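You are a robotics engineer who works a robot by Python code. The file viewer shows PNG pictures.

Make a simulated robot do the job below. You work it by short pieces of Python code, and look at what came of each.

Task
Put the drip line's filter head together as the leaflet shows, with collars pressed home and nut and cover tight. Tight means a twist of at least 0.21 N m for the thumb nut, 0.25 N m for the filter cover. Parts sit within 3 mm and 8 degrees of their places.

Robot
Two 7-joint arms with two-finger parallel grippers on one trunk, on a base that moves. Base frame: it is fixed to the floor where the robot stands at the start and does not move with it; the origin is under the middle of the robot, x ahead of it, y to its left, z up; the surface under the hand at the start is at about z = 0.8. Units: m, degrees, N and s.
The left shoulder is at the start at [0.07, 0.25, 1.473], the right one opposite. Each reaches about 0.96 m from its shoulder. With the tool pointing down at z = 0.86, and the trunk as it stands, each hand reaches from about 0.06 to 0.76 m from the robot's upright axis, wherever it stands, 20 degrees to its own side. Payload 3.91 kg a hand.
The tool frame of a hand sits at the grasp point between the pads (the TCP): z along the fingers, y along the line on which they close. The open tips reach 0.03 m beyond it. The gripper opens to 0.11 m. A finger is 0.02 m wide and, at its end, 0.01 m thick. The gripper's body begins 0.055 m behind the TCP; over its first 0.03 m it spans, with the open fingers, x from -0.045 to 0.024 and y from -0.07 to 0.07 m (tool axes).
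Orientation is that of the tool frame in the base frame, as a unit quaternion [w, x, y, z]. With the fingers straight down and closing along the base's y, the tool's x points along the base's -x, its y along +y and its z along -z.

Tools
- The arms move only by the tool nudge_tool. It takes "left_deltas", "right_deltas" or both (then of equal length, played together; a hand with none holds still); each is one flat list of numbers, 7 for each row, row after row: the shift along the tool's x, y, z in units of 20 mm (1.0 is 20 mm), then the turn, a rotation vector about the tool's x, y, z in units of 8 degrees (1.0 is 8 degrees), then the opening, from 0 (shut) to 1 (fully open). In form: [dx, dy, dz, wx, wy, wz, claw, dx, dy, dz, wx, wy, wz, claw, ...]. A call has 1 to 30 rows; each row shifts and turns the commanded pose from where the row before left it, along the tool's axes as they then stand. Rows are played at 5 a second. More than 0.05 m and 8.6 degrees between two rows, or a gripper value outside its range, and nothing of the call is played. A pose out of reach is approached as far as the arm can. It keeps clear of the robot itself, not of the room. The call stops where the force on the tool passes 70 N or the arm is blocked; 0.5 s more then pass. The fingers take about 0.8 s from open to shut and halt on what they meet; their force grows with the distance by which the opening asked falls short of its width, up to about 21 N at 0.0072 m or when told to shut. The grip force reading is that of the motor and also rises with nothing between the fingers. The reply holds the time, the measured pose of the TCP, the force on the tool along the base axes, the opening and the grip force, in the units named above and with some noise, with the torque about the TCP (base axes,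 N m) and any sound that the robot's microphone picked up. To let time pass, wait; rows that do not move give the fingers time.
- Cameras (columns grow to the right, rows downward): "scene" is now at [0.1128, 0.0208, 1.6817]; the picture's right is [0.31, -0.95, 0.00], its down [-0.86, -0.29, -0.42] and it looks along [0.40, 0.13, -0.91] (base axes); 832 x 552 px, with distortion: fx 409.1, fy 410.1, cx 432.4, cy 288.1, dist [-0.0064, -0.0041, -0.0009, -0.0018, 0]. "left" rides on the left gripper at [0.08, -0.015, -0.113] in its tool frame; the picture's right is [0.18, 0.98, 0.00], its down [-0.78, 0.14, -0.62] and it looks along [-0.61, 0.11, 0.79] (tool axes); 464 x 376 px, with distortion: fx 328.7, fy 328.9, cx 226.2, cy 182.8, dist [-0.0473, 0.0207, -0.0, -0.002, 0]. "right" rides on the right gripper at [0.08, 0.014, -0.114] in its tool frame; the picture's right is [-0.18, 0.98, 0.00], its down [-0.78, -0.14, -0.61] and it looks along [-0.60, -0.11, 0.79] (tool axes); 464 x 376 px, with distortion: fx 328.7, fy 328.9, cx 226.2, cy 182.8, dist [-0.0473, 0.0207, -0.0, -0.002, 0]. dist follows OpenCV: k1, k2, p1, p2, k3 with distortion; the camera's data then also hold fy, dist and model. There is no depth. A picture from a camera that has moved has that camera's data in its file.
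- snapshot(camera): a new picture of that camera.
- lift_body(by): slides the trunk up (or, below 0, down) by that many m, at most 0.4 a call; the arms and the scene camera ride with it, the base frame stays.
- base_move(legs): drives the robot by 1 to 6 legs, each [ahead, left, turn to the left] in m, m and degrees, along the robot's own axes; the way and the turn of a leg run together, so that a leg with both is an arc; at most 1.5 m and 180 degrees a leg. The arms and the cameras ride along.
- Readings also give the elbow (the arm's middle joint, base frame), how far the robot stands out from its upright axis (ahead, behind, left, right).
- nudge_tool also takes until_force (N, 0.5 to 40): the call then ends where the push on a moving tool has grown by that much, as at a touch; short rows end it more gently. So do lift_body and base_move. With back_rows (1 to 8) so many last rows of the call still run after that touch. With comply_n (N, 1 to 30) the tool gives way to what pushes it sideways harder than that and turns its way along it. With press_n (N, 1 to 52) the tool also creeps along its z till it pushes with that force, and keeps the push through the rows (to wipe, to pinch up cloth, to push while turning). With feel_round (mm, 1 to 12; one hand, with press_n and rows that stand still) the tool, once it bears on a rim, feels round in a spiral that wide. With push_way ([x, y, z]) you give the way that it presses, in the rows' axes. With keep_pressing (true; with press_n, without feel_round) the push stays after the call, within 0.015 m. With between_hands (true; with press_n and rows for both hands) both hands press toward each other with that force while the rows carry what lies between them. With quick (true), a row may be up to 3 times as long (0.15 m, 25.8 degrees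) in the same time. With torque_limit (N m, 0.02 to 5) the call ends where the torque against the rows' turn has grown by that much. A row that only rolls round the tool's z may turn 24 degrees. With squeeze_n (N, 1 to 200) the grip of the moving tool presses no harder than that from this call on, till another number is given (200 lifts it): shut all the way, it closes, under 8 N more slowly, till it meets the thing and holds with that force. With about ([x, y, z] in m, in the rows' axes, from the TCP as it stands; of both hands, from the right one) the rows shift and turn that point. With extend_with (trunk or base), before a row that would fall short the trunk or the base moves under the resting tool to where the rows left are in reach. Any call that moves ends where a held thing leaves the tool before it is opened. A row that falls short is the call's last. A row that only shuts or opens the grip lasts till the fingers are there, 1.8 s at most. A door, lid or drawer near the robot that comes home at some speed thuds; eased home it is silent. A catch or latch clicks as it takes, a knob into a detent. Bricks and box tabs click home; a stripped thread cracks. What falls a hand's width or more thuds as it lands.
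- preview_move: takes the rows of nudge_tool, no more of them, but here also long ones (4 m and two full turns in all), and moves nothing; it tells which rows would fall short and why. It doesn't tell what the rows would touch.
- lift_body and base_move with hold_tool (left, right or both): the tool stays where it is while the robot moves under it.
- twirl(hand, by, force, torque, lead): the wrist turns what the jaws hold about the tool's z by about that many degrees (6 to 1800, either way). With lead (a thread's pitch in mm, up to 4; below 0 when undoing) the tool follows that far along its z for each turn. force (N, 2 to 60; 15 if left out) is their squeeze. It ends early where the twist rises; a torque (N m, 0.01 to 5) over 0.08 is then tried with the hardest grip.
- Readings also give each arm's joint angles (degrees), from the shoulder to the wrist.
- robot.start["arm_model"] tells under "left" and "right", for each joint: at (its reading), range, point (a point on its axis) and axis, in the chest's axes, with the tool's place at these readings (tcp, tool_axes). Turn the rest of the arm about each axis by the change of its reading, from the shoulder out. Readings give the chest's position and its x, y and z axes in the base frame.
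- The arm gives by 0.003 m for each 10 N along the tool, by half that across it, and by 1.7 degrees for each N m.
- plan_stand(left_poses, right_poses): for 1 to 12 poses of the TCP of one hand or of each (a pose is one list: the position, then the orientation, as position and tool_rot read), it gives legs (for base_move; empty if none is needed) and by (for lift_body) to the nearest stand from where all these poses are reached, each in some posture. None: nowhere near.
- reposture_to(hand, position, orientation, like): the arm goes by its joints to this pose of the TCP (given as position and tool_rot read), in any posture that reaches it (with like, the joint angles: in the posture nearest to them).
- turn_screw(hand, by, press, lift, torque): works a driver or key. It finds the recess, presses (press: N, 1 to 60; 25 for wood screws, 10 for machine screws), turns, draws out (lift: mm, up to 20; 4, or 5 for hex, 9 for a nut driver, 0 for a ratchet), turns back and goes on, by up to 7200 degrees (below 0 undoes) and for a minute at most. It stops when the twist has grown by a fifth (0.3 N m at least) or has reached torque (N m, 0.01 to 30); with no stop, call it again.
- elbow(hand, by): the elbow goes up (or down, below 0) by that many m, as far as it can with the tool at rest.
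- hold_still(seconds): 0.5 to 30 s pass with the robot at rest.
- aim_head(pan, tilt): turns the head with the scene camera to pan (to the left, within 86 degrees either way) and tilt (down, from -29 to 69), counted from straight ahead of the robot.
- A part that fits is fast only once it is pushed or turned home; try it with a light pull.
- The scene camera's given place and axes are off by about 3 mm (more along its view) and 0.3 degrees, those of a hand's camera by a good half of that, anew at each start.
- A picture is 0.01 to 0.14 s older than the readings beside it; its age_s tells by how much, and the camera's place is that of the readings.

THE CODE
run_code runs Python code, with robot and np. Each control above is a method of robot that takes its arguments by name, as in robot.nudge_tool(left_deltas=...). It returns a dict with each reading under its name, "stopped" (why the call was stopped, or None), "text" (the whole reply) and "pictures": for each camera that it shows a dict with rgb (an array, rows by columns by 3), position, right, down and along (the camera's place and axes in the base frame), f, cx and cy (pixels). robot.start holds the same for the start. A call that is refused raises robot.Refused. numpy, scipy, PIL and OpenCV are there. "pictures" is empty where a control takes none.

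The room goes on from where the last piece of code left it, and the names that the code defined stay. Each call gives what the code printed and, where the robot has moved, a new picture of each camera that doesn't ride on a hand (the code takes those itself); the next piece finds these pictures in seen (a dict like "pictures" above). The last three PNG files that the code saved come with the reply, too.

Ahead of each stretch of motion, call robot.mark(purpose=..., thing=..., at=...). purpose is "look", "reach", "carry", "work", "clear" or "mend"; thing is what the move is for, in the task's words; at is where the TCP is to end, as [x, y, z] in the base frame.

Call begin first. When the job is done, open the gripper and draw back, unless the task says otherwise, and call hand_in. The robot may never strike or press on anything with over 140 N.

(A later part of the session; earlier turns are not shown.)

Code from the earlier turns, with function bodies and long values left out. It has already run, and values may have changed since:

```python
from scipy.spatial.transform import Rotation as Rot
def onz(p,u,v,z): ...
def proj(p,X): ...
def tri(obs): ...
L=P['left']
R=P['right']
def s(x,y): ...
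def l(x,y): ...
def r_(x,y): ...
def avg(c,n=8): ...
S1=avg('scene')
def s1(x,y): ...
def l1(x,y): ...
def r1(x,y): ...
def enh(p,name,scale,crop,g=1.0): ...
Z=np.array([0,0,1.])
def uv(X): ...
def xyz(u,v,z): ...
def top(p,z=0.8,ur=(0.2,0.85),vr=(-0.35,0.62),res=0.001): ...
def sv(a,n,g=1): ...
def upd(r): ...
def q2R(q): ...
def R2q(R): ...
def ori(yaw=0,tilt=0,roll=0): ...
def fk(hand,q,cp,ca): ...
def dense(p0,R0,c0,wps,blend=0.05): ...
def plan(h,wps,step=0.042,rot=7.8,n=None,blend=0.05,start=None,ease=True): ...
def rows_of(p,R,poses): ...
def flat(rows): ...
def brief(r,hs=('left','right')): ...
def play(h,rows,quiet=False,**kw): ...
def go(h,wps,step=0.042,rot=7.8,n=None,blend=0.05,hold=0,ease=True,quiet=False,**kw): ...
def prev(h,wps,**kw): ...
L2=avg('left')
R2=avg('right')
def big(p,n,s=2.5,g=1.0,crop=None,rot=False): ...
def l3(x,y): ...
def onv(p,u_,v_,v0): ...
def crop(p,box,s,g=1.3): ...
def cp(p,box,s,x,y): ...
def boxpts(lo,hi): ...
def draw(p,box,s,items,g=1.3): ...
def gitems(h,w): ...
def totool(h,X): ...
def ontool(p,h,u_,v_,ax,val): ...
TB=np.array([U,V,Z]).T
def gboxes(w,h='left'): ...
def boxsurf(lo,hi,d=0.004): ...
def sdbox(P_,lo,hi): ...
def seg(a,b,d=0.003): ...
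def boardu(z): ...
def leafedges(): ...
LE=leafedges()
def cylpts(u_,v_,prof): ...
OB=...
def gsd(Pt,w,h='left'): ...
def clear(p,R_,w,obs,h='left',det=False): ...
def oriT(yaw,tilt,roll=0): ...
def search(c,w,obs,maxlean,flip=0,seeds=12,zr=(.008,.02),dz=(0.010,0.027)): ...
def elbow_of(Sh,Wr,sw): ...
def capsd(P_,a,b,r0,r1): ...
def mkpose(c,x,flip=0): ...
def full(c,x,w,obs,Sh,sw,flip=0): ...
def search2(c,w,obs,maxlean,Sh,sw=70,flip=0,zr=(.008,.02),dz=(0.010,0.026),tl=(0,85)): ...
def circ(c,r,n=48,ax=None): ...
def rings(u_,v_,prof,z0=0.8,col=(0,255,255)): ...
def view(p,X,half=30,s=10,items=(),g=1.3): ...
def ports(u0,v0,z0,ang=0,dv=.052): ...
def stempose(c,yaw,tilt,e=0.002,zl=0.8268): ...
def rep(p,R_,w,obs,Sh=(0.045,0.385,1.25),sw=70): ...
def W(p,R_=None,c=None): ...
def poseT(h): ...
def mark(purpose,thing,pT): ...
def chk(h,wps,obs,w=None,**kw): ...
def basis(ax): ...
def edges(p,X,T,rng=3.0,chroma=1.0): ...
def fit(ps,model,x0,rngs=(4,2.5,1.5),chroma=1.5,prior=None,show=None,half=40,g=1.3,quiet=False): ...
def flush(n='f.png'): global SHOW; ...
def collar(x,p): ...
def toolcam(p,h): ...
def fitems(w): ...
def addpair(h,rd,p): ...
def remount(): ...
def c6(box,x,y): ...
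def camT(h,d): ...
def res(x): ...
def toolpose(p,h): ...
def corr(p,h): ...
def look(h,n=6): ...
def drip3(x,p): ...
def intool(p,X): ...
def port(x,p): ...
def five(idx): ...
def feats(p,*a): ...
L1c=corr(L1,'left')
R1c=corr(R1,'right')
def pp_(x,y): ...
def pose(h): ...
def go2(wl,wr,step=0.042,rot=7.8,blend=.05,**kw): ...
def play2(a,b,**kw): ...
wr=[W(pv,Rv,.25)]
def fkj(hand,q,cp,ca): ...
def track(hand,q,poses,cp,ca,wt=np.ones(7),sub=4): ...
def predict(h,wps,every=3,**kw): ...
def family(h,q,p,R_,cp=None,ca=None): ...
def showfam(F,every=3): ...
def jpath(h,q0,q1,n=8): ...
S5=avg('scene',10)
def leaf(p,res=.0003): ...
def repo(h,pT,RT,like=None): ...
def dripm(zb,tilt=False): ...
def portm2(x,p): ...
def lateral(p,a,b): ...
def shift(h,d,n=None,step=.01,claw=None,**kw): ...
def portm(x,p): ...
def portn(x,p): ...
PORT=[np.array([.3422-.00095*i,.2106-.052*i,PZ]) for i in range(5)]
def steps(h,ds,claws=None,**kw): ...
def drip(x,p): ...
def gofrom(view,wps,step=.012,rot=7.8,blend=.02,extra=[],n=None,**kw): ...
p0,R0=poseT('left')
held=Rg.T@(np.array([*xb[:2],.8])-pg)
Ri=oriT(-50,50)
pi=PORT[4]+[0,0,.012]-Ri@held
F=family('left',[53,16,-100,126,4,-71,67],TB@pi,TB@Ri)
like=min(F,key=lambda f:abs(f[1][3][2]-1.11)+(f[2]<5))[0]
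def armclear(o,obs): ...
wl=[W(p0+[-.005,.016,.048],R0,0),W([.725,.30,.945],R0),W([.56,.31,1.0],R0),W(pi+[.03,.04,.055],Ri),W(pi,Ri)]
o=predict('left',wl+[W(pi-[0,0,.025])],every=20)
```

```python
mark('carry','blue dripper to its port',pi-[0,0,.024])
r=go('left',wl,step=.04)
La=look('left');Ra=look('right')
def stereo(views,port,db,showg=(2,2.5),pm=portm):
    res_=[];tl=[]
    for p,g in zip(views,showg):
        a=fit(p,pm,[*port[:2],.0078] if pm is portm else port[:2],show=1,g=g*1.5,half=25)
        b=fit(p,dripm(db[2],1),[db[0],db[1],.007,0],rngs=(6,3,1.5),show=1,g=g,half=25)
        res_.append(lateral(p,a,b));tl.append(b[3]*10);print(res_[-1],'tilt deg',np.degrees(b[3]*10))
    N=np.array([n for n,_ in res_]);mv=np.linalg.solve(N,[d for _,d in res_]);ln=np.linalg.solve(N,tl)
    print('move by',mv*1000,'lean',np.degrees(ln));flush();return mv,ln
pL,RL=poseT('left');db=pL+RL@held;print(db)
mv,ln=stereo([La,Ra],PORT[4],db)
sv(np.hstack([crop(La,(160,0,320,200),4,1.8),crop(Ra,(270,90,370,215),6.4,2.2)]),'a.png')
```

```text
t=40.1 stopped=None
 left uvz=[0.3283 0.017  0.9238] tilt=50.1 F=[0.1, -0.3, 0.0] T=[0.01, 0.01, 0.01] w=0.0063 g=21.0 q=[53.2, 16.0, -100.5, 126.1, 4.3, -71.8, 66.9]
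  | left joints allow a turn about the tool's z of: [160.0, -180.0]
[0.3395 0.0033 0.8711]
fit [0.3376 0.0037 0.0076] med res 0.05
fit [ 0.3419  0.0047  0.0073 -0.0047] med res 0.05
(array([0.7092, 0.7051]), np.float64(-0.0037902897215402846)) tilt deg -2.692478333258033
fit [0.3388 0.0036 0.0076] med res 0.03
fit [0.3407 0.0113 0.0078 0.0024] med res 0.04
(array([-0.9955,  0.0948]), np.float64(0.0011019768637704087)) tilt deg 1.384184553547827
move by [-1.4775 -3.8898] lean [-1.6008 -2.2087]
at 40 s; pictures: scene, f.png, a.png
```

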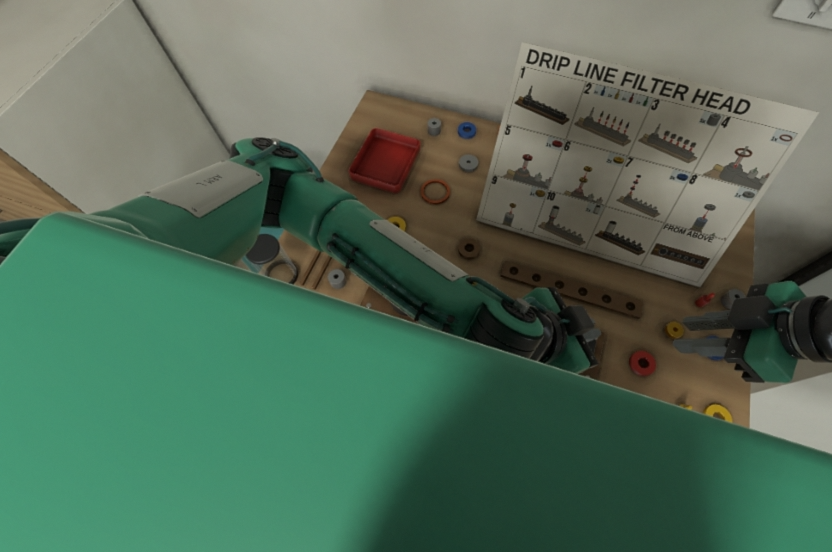

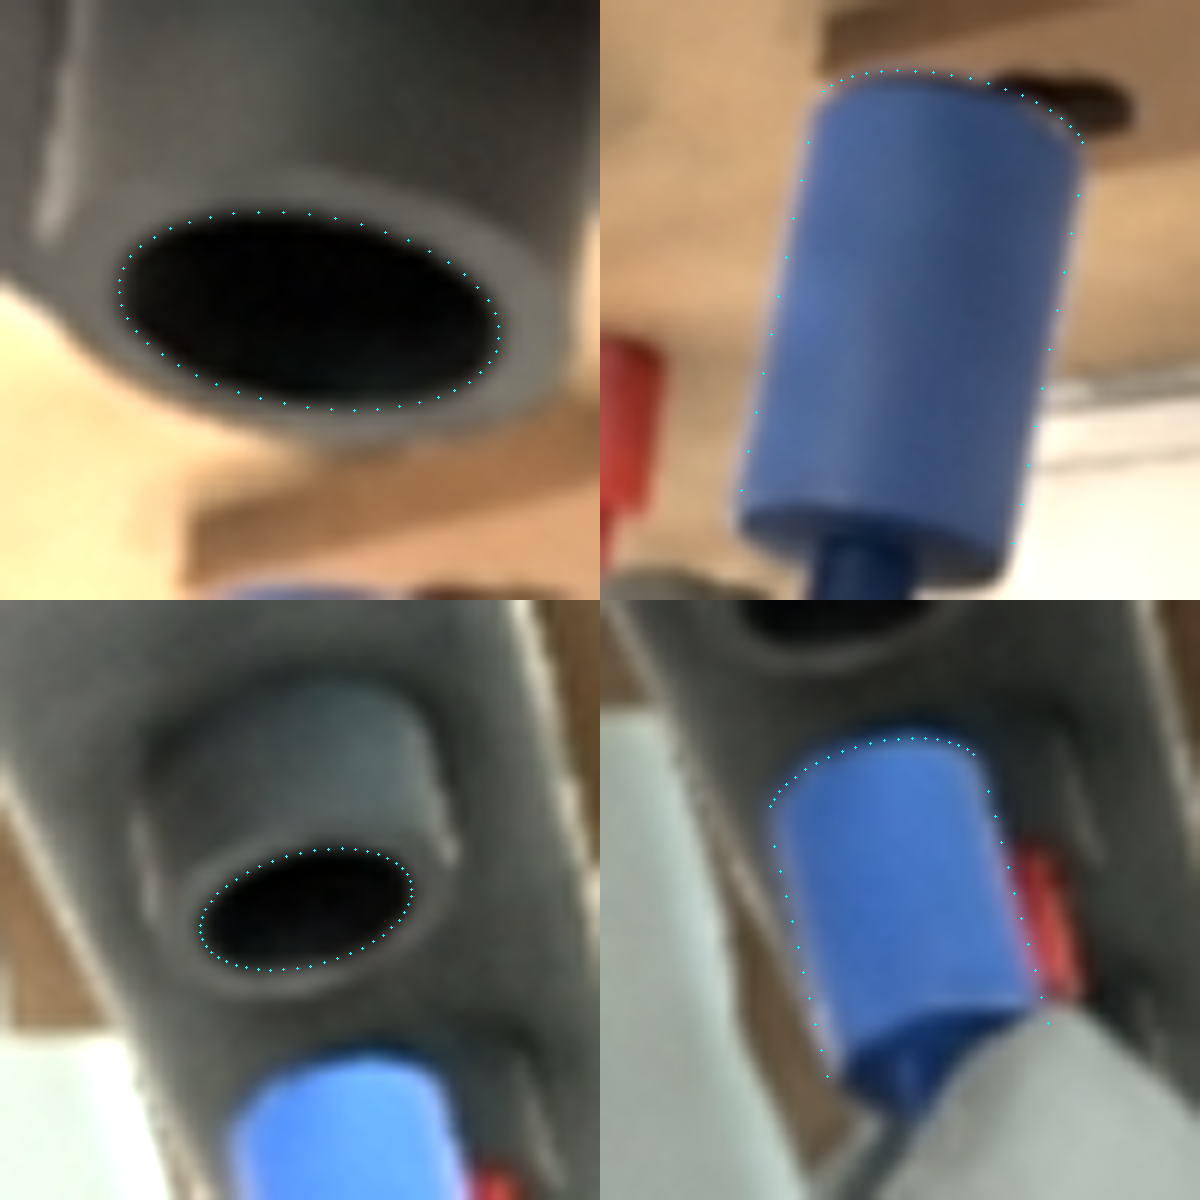

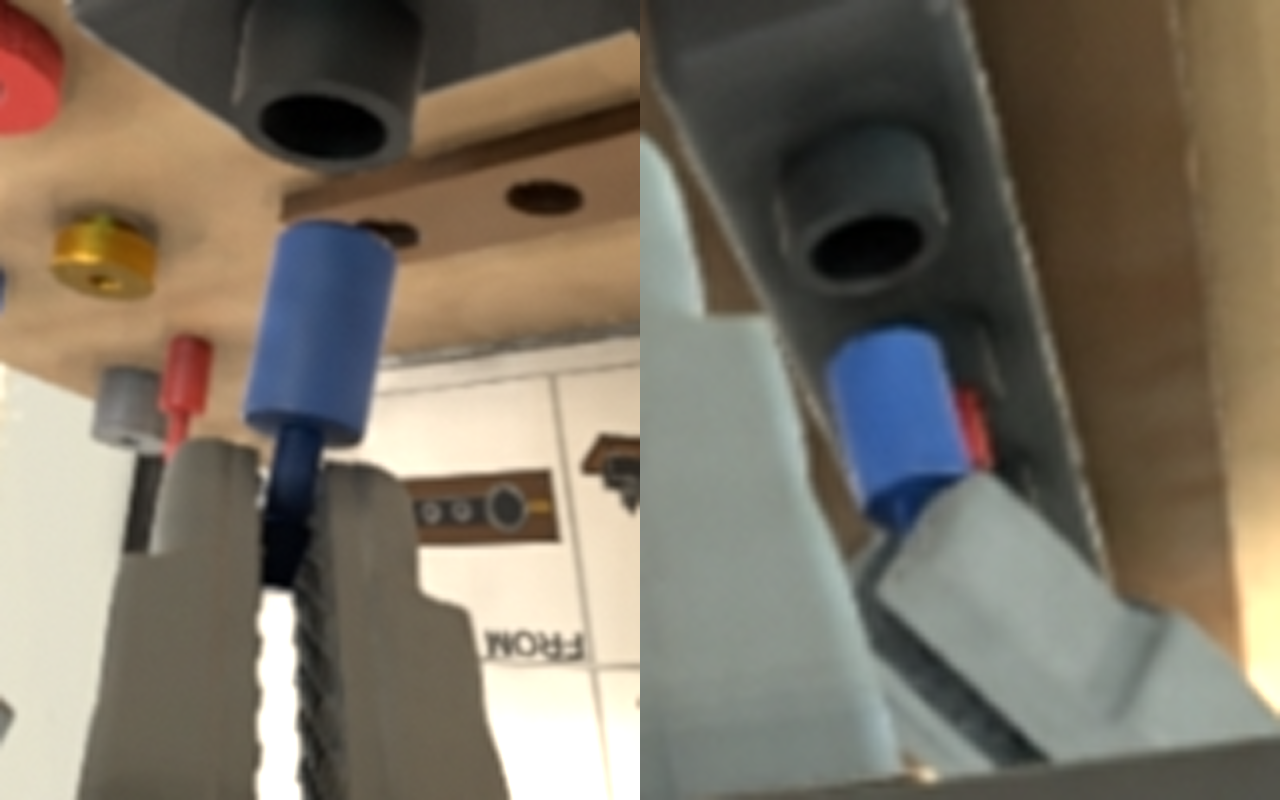

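```python
def fixmove(h,pivot,mv,ln,dz,n=2,**kw):
    p,R_=poseT(h);ax=np.array([ln[0],ln[1],1.]);ax/=np.linalg.norm(ax)
    Q=Rot.from_rotvec(np.cross(ax,[0,0,1.])).as_matrix()
    p1=np.array(pivot)+Q@(p-pivot)+[mv[0],mv[1],dz]
    rows,_=plan(h,[W(p1,Q@R_)],n=n,ease=False,start=(TB@p,TB@R_));return play(h,rows,**kw)
r=fixmove('left',db+[.002,.002,0],mv,ln,-.0085)
La=look('left');Ra=look('right')
mv,ln=stereo([La,Ra],PORT[4],PORT[4]+[0,0,.0046],pm=portn)
```

```text
t=40.8 stopped=None
 left uvz=[0.3275 0.0164 0.9154] tilt=50.9 F=[-0.2, -0.6, 0.1] T=[0.0, -0.03, -0.01] w=0.0063 g=21.1 q=[51.6, 16.9, -100.4, 125.2, 3.0, -68.7, 67.9]
  | left joints allow a turn about the tool's z of: [160.0, -180.0]
fit [0.3384 0.0032] med res 0.10
fit [ 0.3411  0.0005  0.0073 -0.0007] med res 0.12
(array([0.7054, 0.7088]), np.float64(7.100019961379727e-05)) tilt deg -0.4265317881800825
fit [0.3387 0.0038] med res 0.06
fit [0.3384 0.0075 0.0078 0.0022] med res 0.09
(array([-0.9955,  0.0944]), np.float64(-0.0006251186317733887)) tilt deg 1.263369601062102
move by [ 0.5824 -0.4795] lean [-1.2117  0.6041]
at 41 s; pictures: scene, f.png
```

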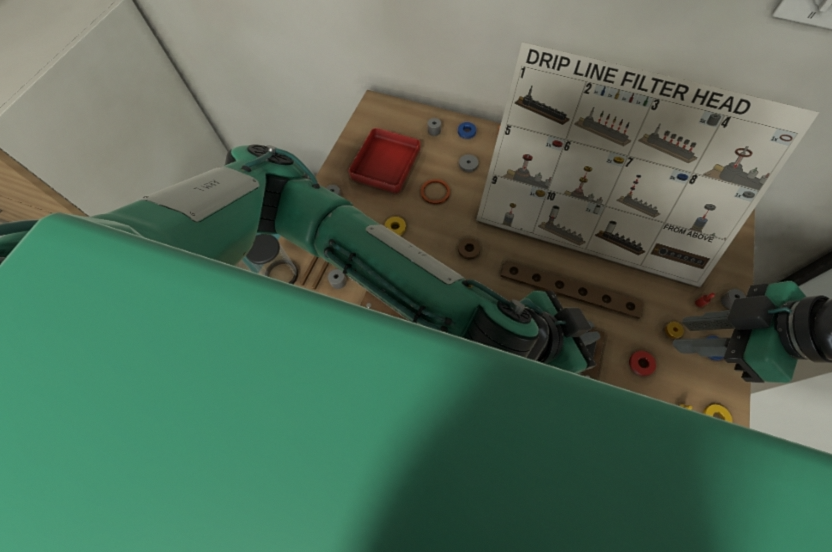

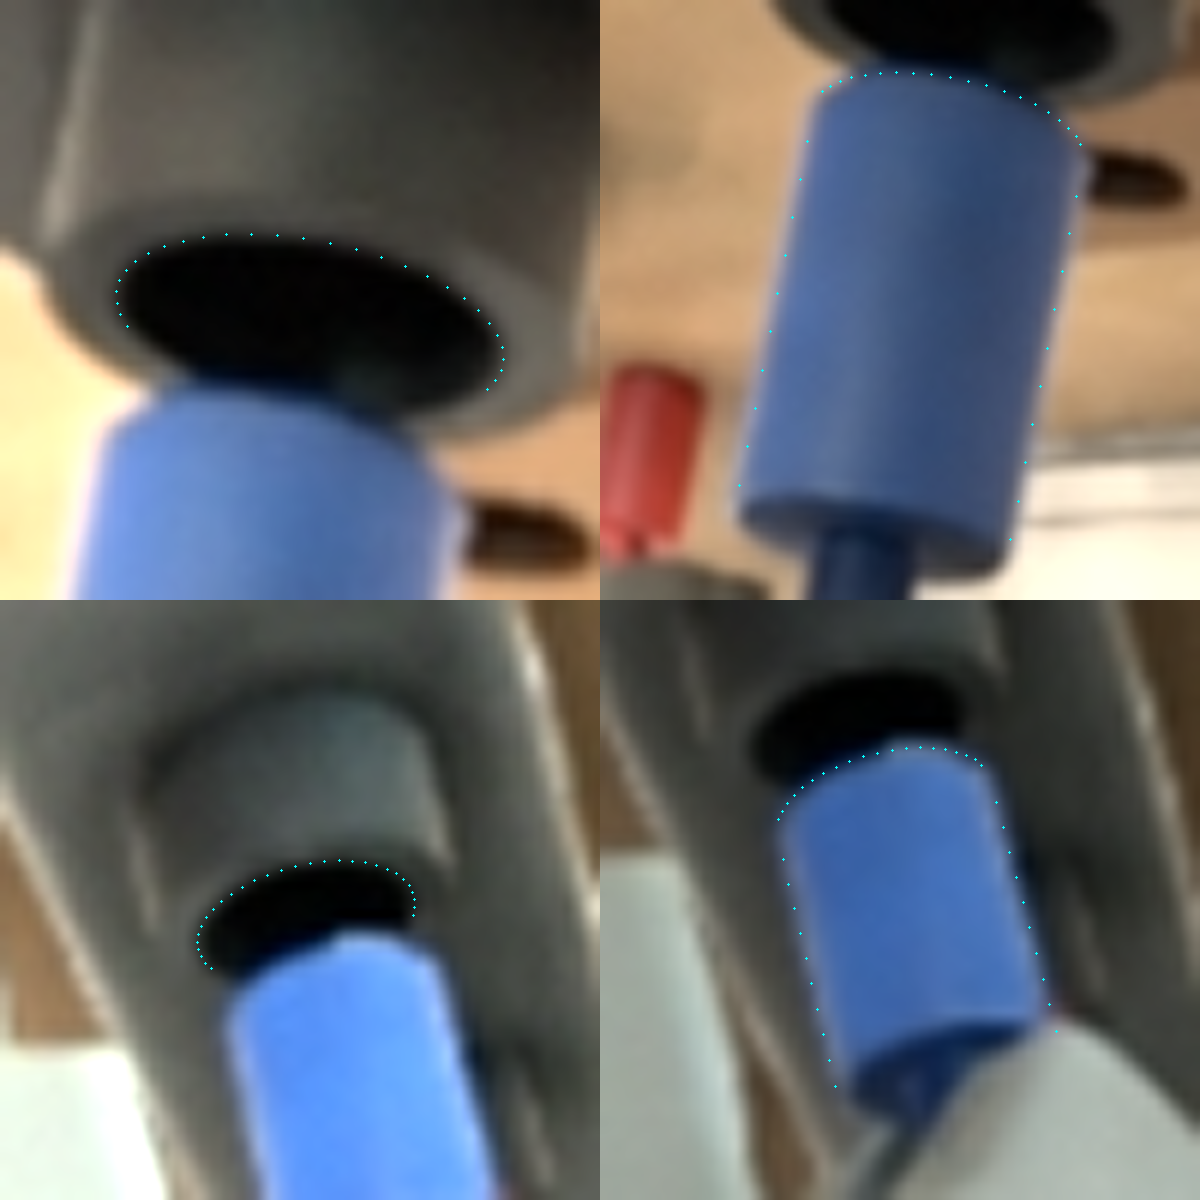

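```python
r=steps('left',[[.0004,-.0004,-.003]]+[[0,0,-.004]]*3+[[0,0,-.002]]*4,until_force=4)
La=look('left');Ra=look('right')
sv(np.hstack([crop(La,(160,0,320,200),4,1.8),crop(Ra,(270,90,370,215),6.4,2.2)]),'a.png')
print((poseT('left')[0]+poseT('left')[1]@held))
```

```text
t=42.8 stopped=stopped in row 7 (left hand): the force on the tool changed by as much as was asked; the commanded pose now lies on the row's line, as far along as the tool got
 left uvz=[0.3282 0.0155 0.8973] tilt=50.9 F=[-0.3, -1.1, 0.8] T=[0.01, 0.02, 0.01] w=0.0063 g=20.6 q=[50.0, 17.3, -101.0, 123.3, 1.0, -66.7, 67.8]
  | left joints allow a turn about the tool's z of: [320.0, -190.0]
  | stopped in row 7 (left hand): the force on the tool changed by as much as was asked; the commanded pose now lies on the row's line, as far along as the tool got
[ 0.338  -0.0002  0.8449]
at 43 s; pictures: scene, a.png
```

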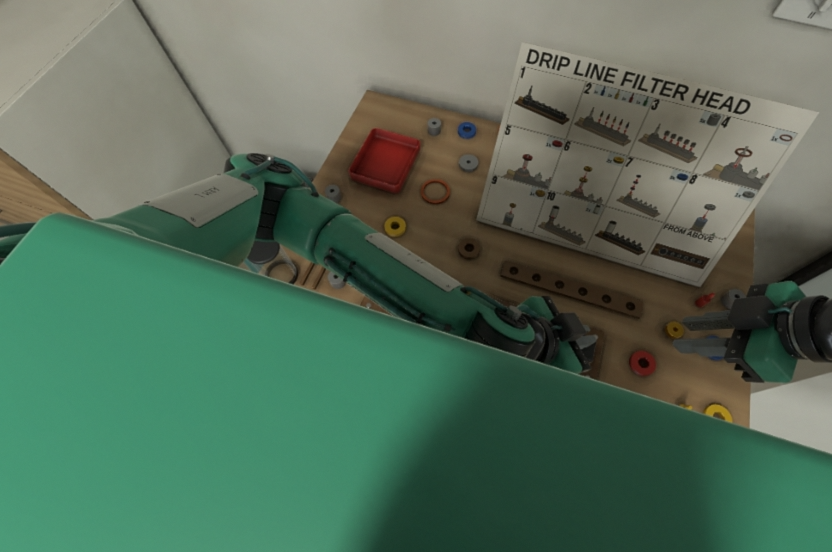

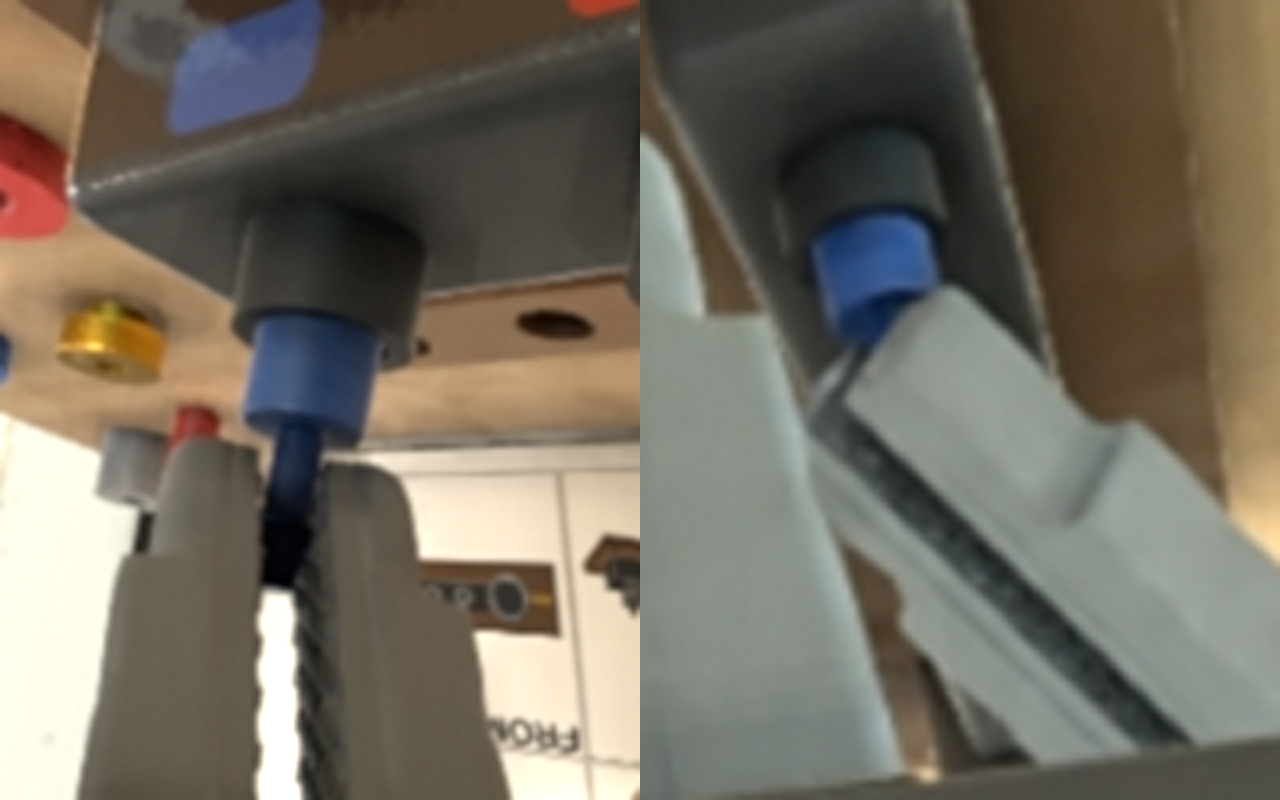

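```python
def discm(x,p): return xyz(x[0],x[1],.8),Z,[('c',x[2],x[3],'far'),('c',x[2],0,'near'),('c',x[4],x[3],'all')]
G={}
for n,(px,py,z) in dict(green=(308,232,.805),yellow=(685,407,.81),red2=(702,302,.805),collarA=(333,191,.822),collarD=(336,275,.822),collarC=(434,123,.822),collarB=(729,296,.822),
  dblue1=(342,238,.81),dblue2=(466,129,.81),dblue3=(714,348,.81),dyel1=(395,226,.81),dyel2=(718,413,.81),dred=(643,363,.81),plate=(468,161,.808),oring=(435,192,.803),nut=(675,329,.812),covertop=(262,248,.905)).items():
    G[n]=uv(onz(S5,px,py,z));print(n,G[n])
L2c=corr(L2,'left');R2c=corr(R2,'right');Lc=corr(L,'left');Rc=corr(R,'right')
print('green',uv(onz(L2c,562/2,15/2,.815)),uv(onz(L1c,783/2,200/2,.81)))
print('yellow',uv(onz(R1c,343/2,160/2,.81)))
print('red2',uv(onz(R2c,103/2,237/2,.81)),uv(onz(R1c,406/2,376/2,.81)))
def coverm(x,p): return xyz(x[0],x[1],.8),Z,[('c',x[2],x[3],'all'),('c',x[2],0,'near')]
fit([S5,S1],coverm,[.318,.526,.03,.108],show=1,g=1.6,rngs=(5,3,2))
flush()
```

```text
green [0.4156 0.5181 0.805 ]
yellow [ 0.3061 -0.1905  0.81  ]
red2 [ 0.5036 -0.2091  0.805 ]
collarA [0.5085 0.5035 0.822 ]
collarD [0.3415 0.4227 0.822 ]
collarC [0.7423 0.3718 0.822 ]
collarB [ 0.5197 -0.2446  0.822 ]
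dblue1 [0.4212 0.4487 0.81  ]
dblue2 [0.7597 0.3043 0.81  ]
dblue3 [ 0.4203 -0.2303  0.81  ]
dyel1 [0.4779 0.3632 0.81  ]
dyel2 [ 0.313  -0.2411  0.81  ]
dred [ 0.3569 -0.1189  0.81  ]
plate [0.6772 0.2755 0.808 ]
oring [0.5834 0.3172 0.803 ]
nut [ 0.433  -0.1637  0.812 ]
covertop [0.3158 0.5206 0.905 ]
green [0.414  0.5138 0.815 ] [0.4148 0.5143 0.81  ]
yellow [ 0.2972 -0.1779  0.81  ]
red2 [ 0.5002 -0.2032  0.81  ] [ 0.4996 -0.2031  0.81  ]
fit [0.3188 0.5247 0.0284 0.0968] med res 0.18
at 43 s; pictures: f.png
```

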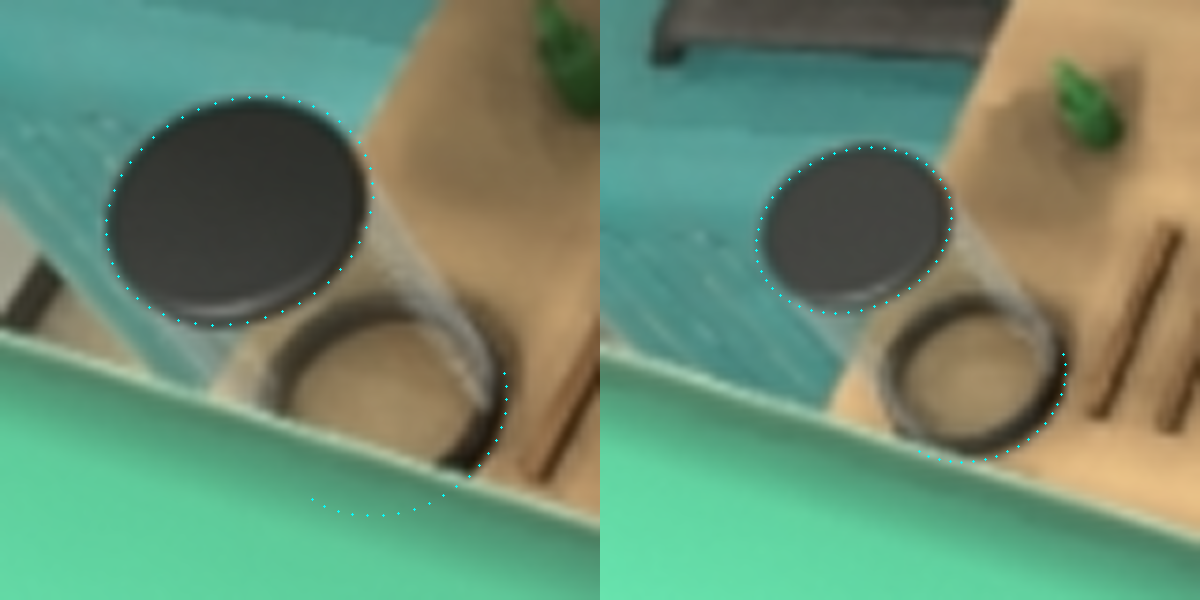

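```python
p0,R0=poseT('left')
mark('clear','blue dripper',p0+[0,0,.14])
r=play('left',[[0,0,0,0,0,0,.22]],quiet=True)
r=upd(robot.lift_body(by=.14));brief(r)
Ra=look('right');S6=avg('scene')
gl=np.array([.4145,.514,.8445]);Rl=oriT(25);gr=np.array([.297,-.178,.8445]);Rr=oriT(0)
wl=[W([.39,.35,1.03],oriT(5,15)),W(gl+[0,-.01,.10],Rl),W(gl+[0,0,.035],Rl,.27)]
wr=[W(gr+[0,0,.09],Rr),W(gr+[0,0,.035],Rr,.27)]
o=predict('left',wl+[W(gl)]);armclear(o,['spindle','cover','leaf']);chk('left',wl+[W(gl)],['spindle','cover'])
o=predict('right',wr+[W(gr)]);armclear(o,['door'])
prev('left',wl);prev('right',wr)
```

```text
t=45.6 stopped=None
 left uvz=[0.3291 0.0155 1.0366] tilt=50.7 F=[-0.4, 0.9, -0.4] T=[-0.02, 0.01, -0.01] w=0.0242 g=0.1 q=[49.8, 17.3, -100.9, 123.2, 1.1, -66.7, 67.7]
 right uvz=[ 0.3621 -0.1309  1.0896] tilt=27.2 F=[0.8, 0.0, -0.1] T=[0.0, 0.0, -0.03] w=0.0278 g=0.1 q=[38.3, 78.5, -62.3, 133.9, 77.6, -54.6, -24.0]
Traceback (most recent call last):
  File "code50", line 7, in <module>
    gl=np.array([.4145,.514,.8445]);Rl=oriT(25);gr=np.array([.297,-.178,.8445]);Rr=oriT(0)
                                       ~~~~^^^^
TypeError: oriT() missing 1 required positional argument: 'tilt'
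at 46 s; pictures: scene
```

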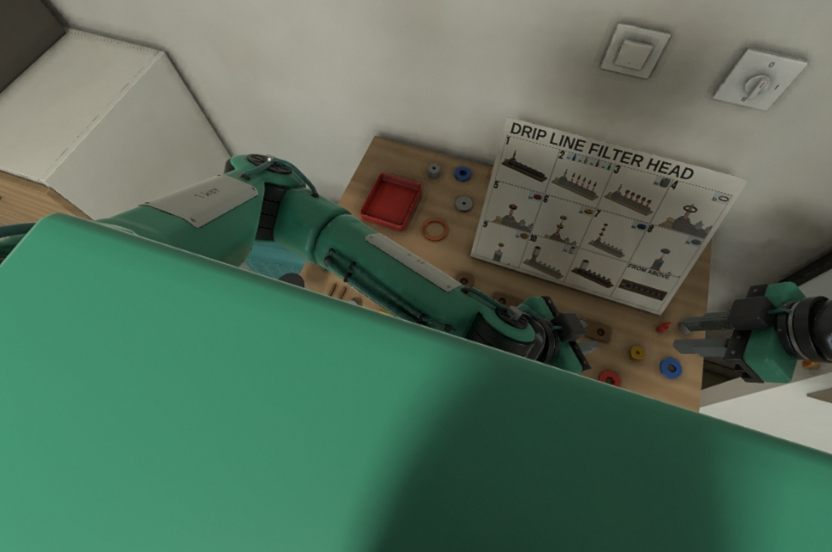

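```python
def oriT(yaw,tilt=0,roll=0): return TB.T@ori(yaw,tilt,roll)
gl=np.array([.4145,.514,.8445]);Rl=oriT(25);gr=np.array([.297,-.178,.8445]);Rr=oriT(0)
wl=[W([.39,.35,1.03],oriT(5,15)),W(gl+[0,-.01,.10],Rl),W(gl+[0,0,.035],Rl,.27)]
wr=[W(gr+[0,0,.09],Rr),W(gr+[0,0,.035],Rr,.27)]
o=predict('left',wl+[W(gl)]);armclear(o,['spindle','cover','leaf']);chk('left',wl+[W(gl)],['spindle','cover'])
o=predict('right',wr+[W(gr)]);armclear(o,['door'])
prev('left',wl);prev('right',wr)
big(Ra,'r.png',2,1.8)
```

```text
0 [  50.   20. -100.  125.    3.  -68.   69.] elbow [0.334 0.504 1.155] wrist [0.241 0.145 1.162]
3 [ 50.  33. -94. 132.  14. -78.  76.] elbow [0.307 0.584 1.178] wrist [0.262 0.216 1.187]
6 [ 51.  46. -88. 134.  29. -82.  82.] elbow [0.271 0.657 1.219] wrist [0.301 0.288 1.205]
9 [ 51.  58. -84. 129.  45. -79.  82.] elbow [0.223 0.714 1.263] wrist [0.354 0.373 1.199]
12 [ 48.  66. -83. 114.  59. -69.  75.] elbow [0.181 0.741 1.286] wrist [0.403 0.478 1.147]
15 [ 43.  61. -85. 100.  59. -59.  71.] elbow [0.186 0.726 1.251] wrist [0.414 0.514 1.05 ]
16 [ 42.  60. -85.  97.  58. -57.  71.] elbow [0.189 0.721 1.243] wrist [0.414 0.514 1.035]
arm clearance {'spindle': 178, 'cover': 99, 'leaf': 327}
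clearance {'table': 14.5, 'cover': 28.0}
0 [ 38.  78. -63. 134.  75. -55. -19.] elbow [ 0.115 -0.503  1.326] wrist [ 0.334 -0.213  1.252]
3 [ 33.  76. -65. 135.  60. -58.   9.] elbow [ 0.113 -0.5    1.311] wrist [ 0.312 -0.201  1.218]
6 [ 28.  73. -67. 133.  50. -64.  33.] elbow [ 0.116 -0.493  1.287] wrist [ 0.299 -0.189  1.182]
9 [ 24.  69. -68. 129.  46. -70.  54.] elbow [ 0.118 -0.483  1.259] wrist [ 0.296 -0.18   1.142]
12 [ 19.  62. -70. 117.  40. -67.  60.] elbow [ 0.119 -0.46   1.212] wrist [ 0.297 -0.178  1.05 ]
13 [ 19.  61. -71. 115.  39. -65.  60.] elbow [ 0.119 -0.456  1.204] wrist [ 0.297 -0.178  1.035]
arm clearance {'door': 81}
16 rows: every row is in reach
13 rows: every row is in reach
at 46 s; pictures: scene, r.png
```

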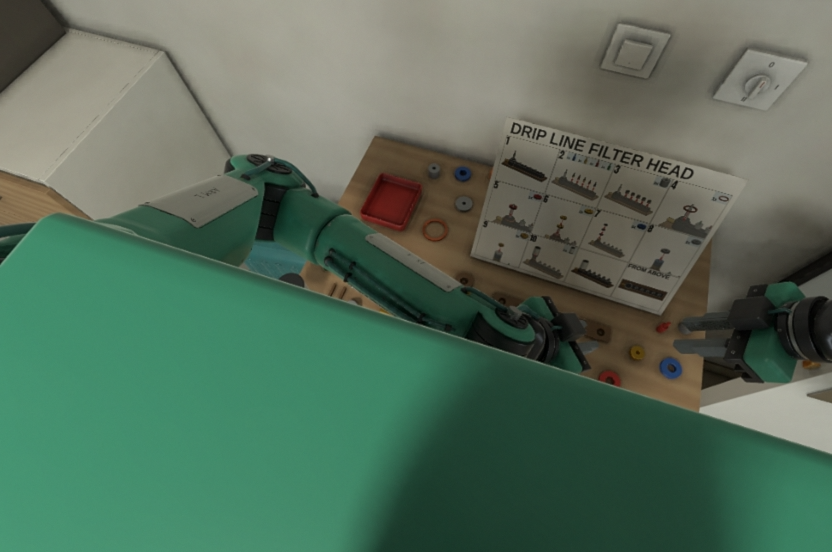

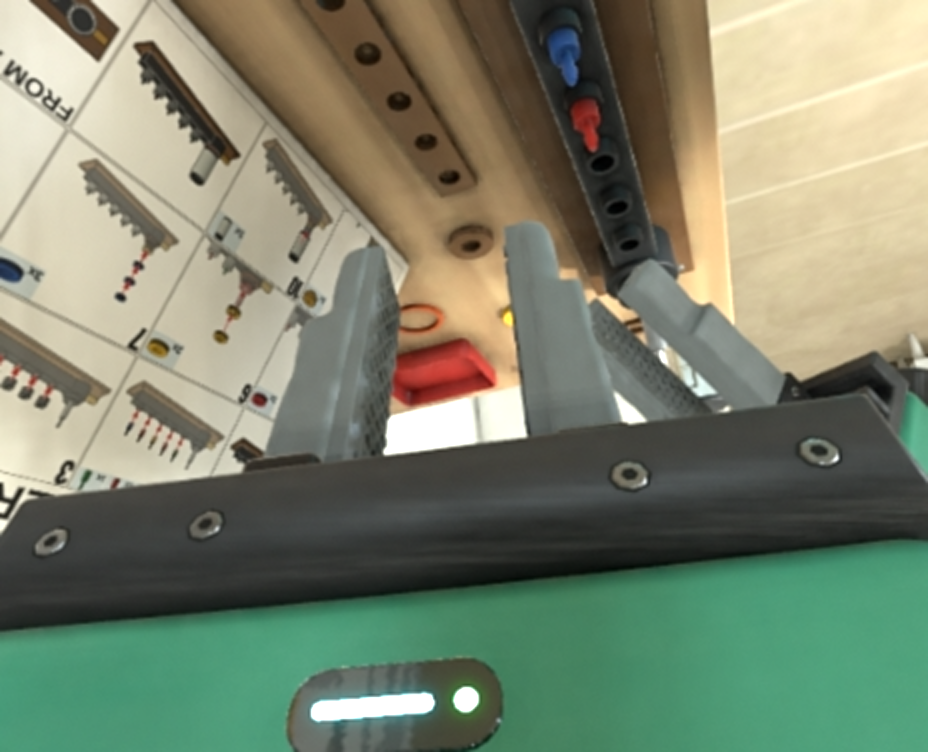

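```python
mark('reach','green and yellow drippers',gl)
r=go2(wl,wr)
La=look('left');Ra=look('right')
def dripv(x,p): return xyz(x[0],x[1],.8),Z,[('s',x[2],.002,x[2],.021),('c',x[2],0.0003,'near'),('c',x[2],.023,[(95,125),(235,265)]),('c',.0023,.042,'far')]
xg=fit(La,dripv,[*gl[:2],.007],rngs=(7,4,2,1.5),show=1,g=1.5)
xy=fit(Ra,dripv,[*gr[:2],.007],rngs=(7,4,2,1.5),show=1,g=2)
flush();big(La,'l.png',2,1.2,(0,0,464,240));big(Ra,'r.png',2,1.8,(0,0,464,240))
```

```text
t=50.3 stopped=None
 left uvz=[0.4124 0.5124 0.8752] tilt=0.4 F=[-0.3, -0.5, 0.5] T=[0.0, -0.01, 0.01] w=0.0291 g=0.0 q=[42.9, 62.9, -84.2, 103.0, 58.6, -60.2, 72.5]
 right uvz=[ 0.2959 -0.1785  0.8802] tilt=0.2 F=[0.3, 0.1, -0.1] T=[0.01, 0.0, -0.02] w=0.0299 g=0.1 q=[18.7, 64.3, -68.4, 120.2, 41.3, -68.0, 60.2]
  | left joints allow a turn about the tool's z of: [250.0, -100.0]
  | right joints allow a turn about the tool's z of: [190.0, -260.0]
elbows [0.1814 0.7345 1.2567] [ 0.1144 -0.4648  1.2237]
fit [0.4128 0.5127 0.0072] med res 0.03
fit [ 0.2966 -0.1788  0.0072] med res 0.04
at 50 s; pictures: scene, f.png, l.png, r.png
```

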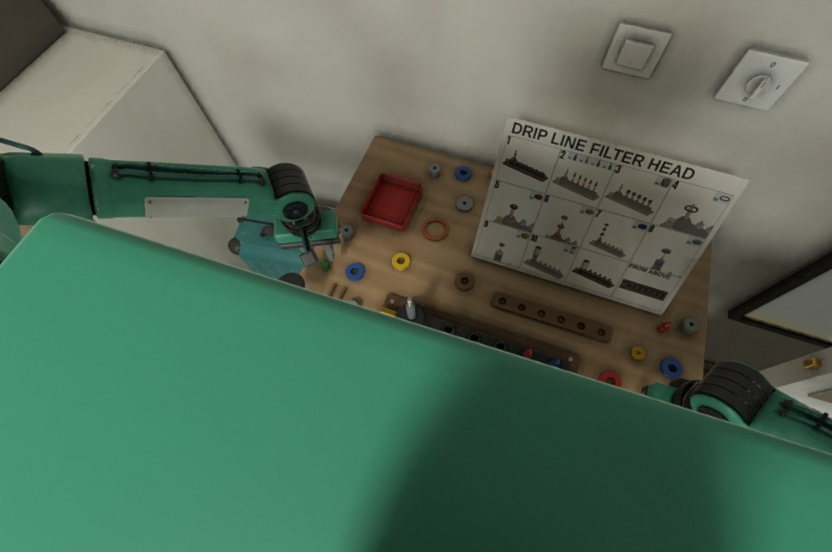

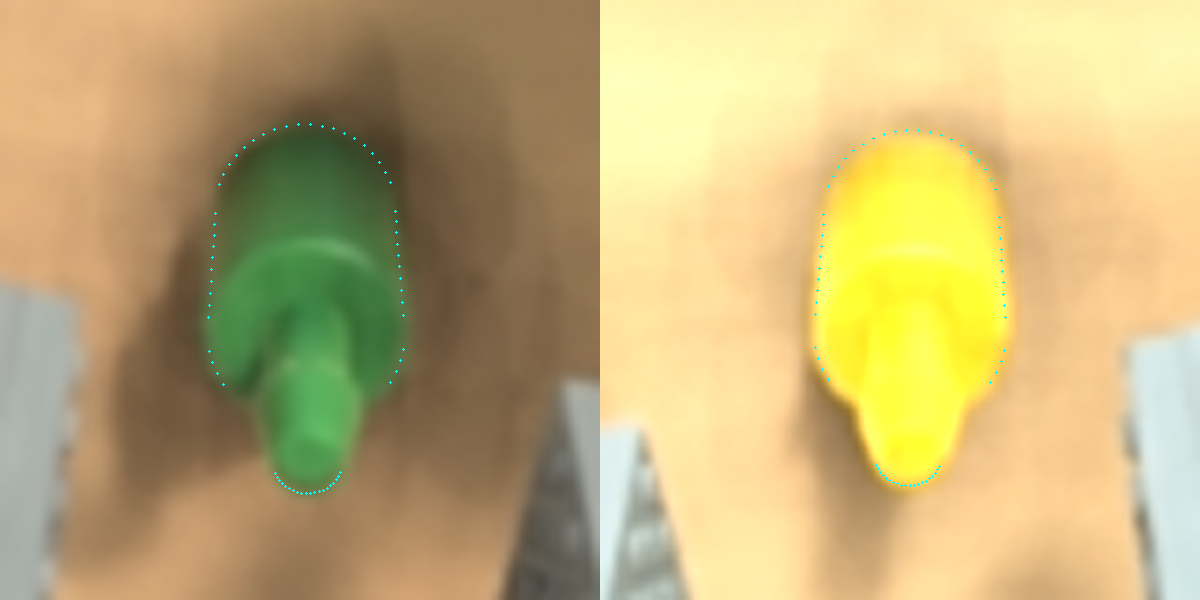

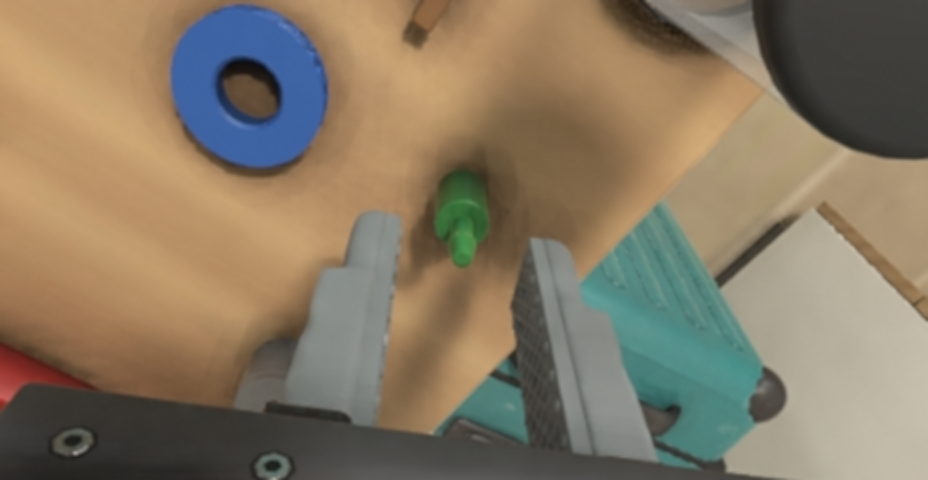

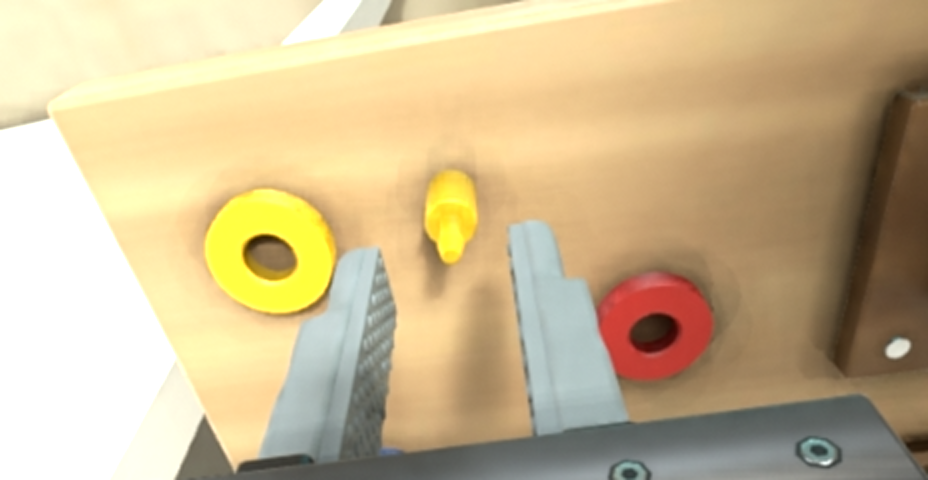

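```python
gl=np.array([*xg[:2],.8450]);gr=np.array([*xy[:2],.8450])
a,_=plan('left',[W(gl,Rl,.27)],n=4,start=(La['tp'],La['tR']));b,_=plan('right',[W(gr,Rr,.27)],n=4,start=(Ra['tp'],Ra['tR']))
r=play2(a+[[0]*7],b+[[0]*7])
La=look('left');Ra=look('right')
def dripg(x,p): return xyz(x[0],x[1],.8),Z,[('s',x[2],.002,x[2],.012),('c',x[2],0.0003,'near'),('c',.0023,.042,'far'),('s',.0035,.0345,.0023,.041)]
HELD={}
for p,x,g in((La,xg,1.5),(Ra,xy,1.2)):
    y=fit(p,dripg,x,rngs=(5,3,1.5),show=1,g=g);HELD[p['h']]=intool(p,xyz(y[0],y[1],.8));print(HELD[p['h']]*1000)
flush()
```

```text
t=51.9 stopped=None
 left uvz=[0.4125 0.5151 0.8462] tilt=0.3 F=[-0.3, -0.8, 0.4] T=[0.03, -0.02, 0.01] w=0.0133 g=21.4 q=[41.1, 60.3, -84.7, 98.4, 57.6, -58.1, 71.5]
 right uvz=[ 0.2973 -0.1789  0.8462] tilt=0.1 F=[0.2, -0.6, 0.5] T=[0.04, -0.02, 0.03] w=0.0137 g=21.6 q=[18.1, 61.5, -70.3, 114.9, 39.2, -64.6, 59.6]
  | left joints allow a turn about the tool's z of: [260.0, -110.0]
  | right joints allow a turn about the tool's z of: [190.0, -260.0]
elbows [0.1862 0.7287 1.2418] [ 0.1151 -0.4549  1.2097]
fit [0.4133 0.5123 0.0072] med res 0.00
[ 0.8624 -2.9724 46.5071]
fit [ 0.2966 -0.1784  0.0068] med res 0.06
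[ 1.1904 -0.3004 46.2964]
at 52 s; pictures: scene, f.png
```

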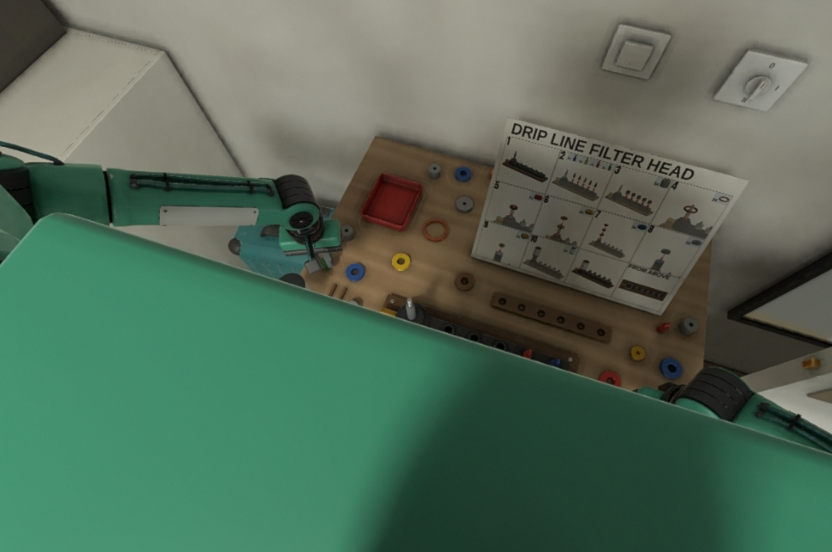

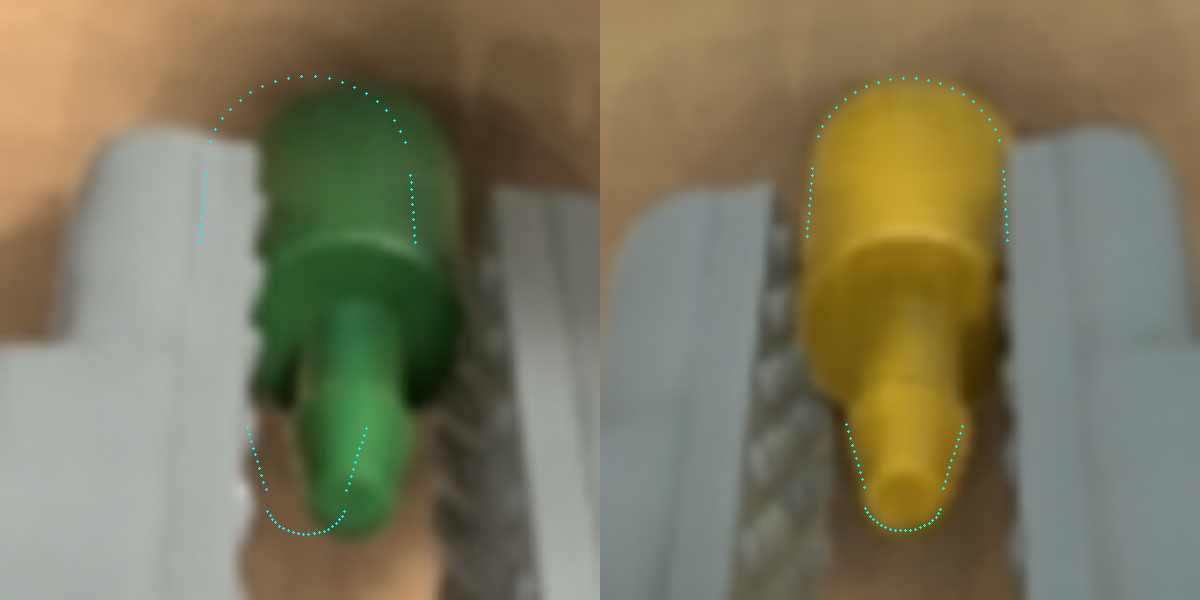

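```python
def dripg(x,p): return xyz(x[0],x[1],.8),Z,[('c',.0072,0.0003,(-60,60)),('c',.0024,.042,'far'),('s',.0036,.0345,.0024,.041),('c',.0071,.023,(-60,60))]
for p,g in((La,1.5),(Ra,1.2)):
    y=fit(p,dripg,uv(p['tp'])[:2],rngs=(4,2,1.5),show=1,g=g);HELD[p['h']]=intool(p,xyz(y[0],y[1],.8));print(HELD[p['h']]*1000)
Rr=oriT(0)
pi=PORT[2]+[0,0,.016]-Rr@HELD['right']
wr=[W(gr+[0,0,.10],Rr,0),W(pi+[-.01,-.06,.045],Rr),W(pi+[0,0,.03]),W(pi)]
o=predict('right',wr,every=20);armclear(o,['door'])
mark('carry','yellow dripper to its port',pi-[0,0,.028])
r=go('right',wr)
Ra=look('right')
def heldfit(p,model,x0,**kw):
    "fit a held part whose height in the tool frame is known"
    return fit(p,model,x0,**kw)
db=uv(Ra['tp']+Ra['tR']@HELD['right']);print('bottom',db)
a=fit(Ra,portn,PORT[2][:2],rngs=(5,3,1.5),show=1,g=2.5)
def dripgz(z): return lambda x,p:(xyz(x[0],x[1],z),Z,dripg(x,p)[2])
b=fit(Ra,dripgz(db[2]),db[:2],show=1,g=1.3)
print('move',(a-b)*1000);flush();big(Ra,'r.png',3,1.5,(0,0,464,240))
```

```text
fit [0.412  0.5147] med res 0.00
[ 1.0511 -0.3048 46.5163]
fit [ 0.2972 -0.1781] med res 0.02
[ 0.5751  0.0479 46.2976]
0 [ 19.  63. -70. 118.  41. -67.  60.] elbow [ 0.116 -0.461  1.218] wrist [ 0.297 -0.179  1.059]
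10 [ 32.  23. -75. 110.  37. -96.  77.] elbow [ 0.245 -0.251  1.087] wrist [0.341 0.107 1.11 ]
arm clearance {'door': 69}
t=54.5 stopped=None
 right uvz=[0.3398 0.1098 0.919 ] tilt=0.2 F=[-0.4, -0.1, -0.1] T=[0.03, -0.01, 0.0] w=0.0137 g=21.2 q=[31.4, 22.9, -75.1, 111.3, 36.0, -96.4, 77.9]
  | right joints allow a turn about the tool's z of: [140.0, -290.0]
bottom [0.3396 0.1091 0.8722]
fit [0.34  0.106] med res 0.03
fit [0.3392 0.1089] med res 0.11
move [ 0.8363 -2.9602]
at 55 s; pictures: scene, f.png, r.png
```

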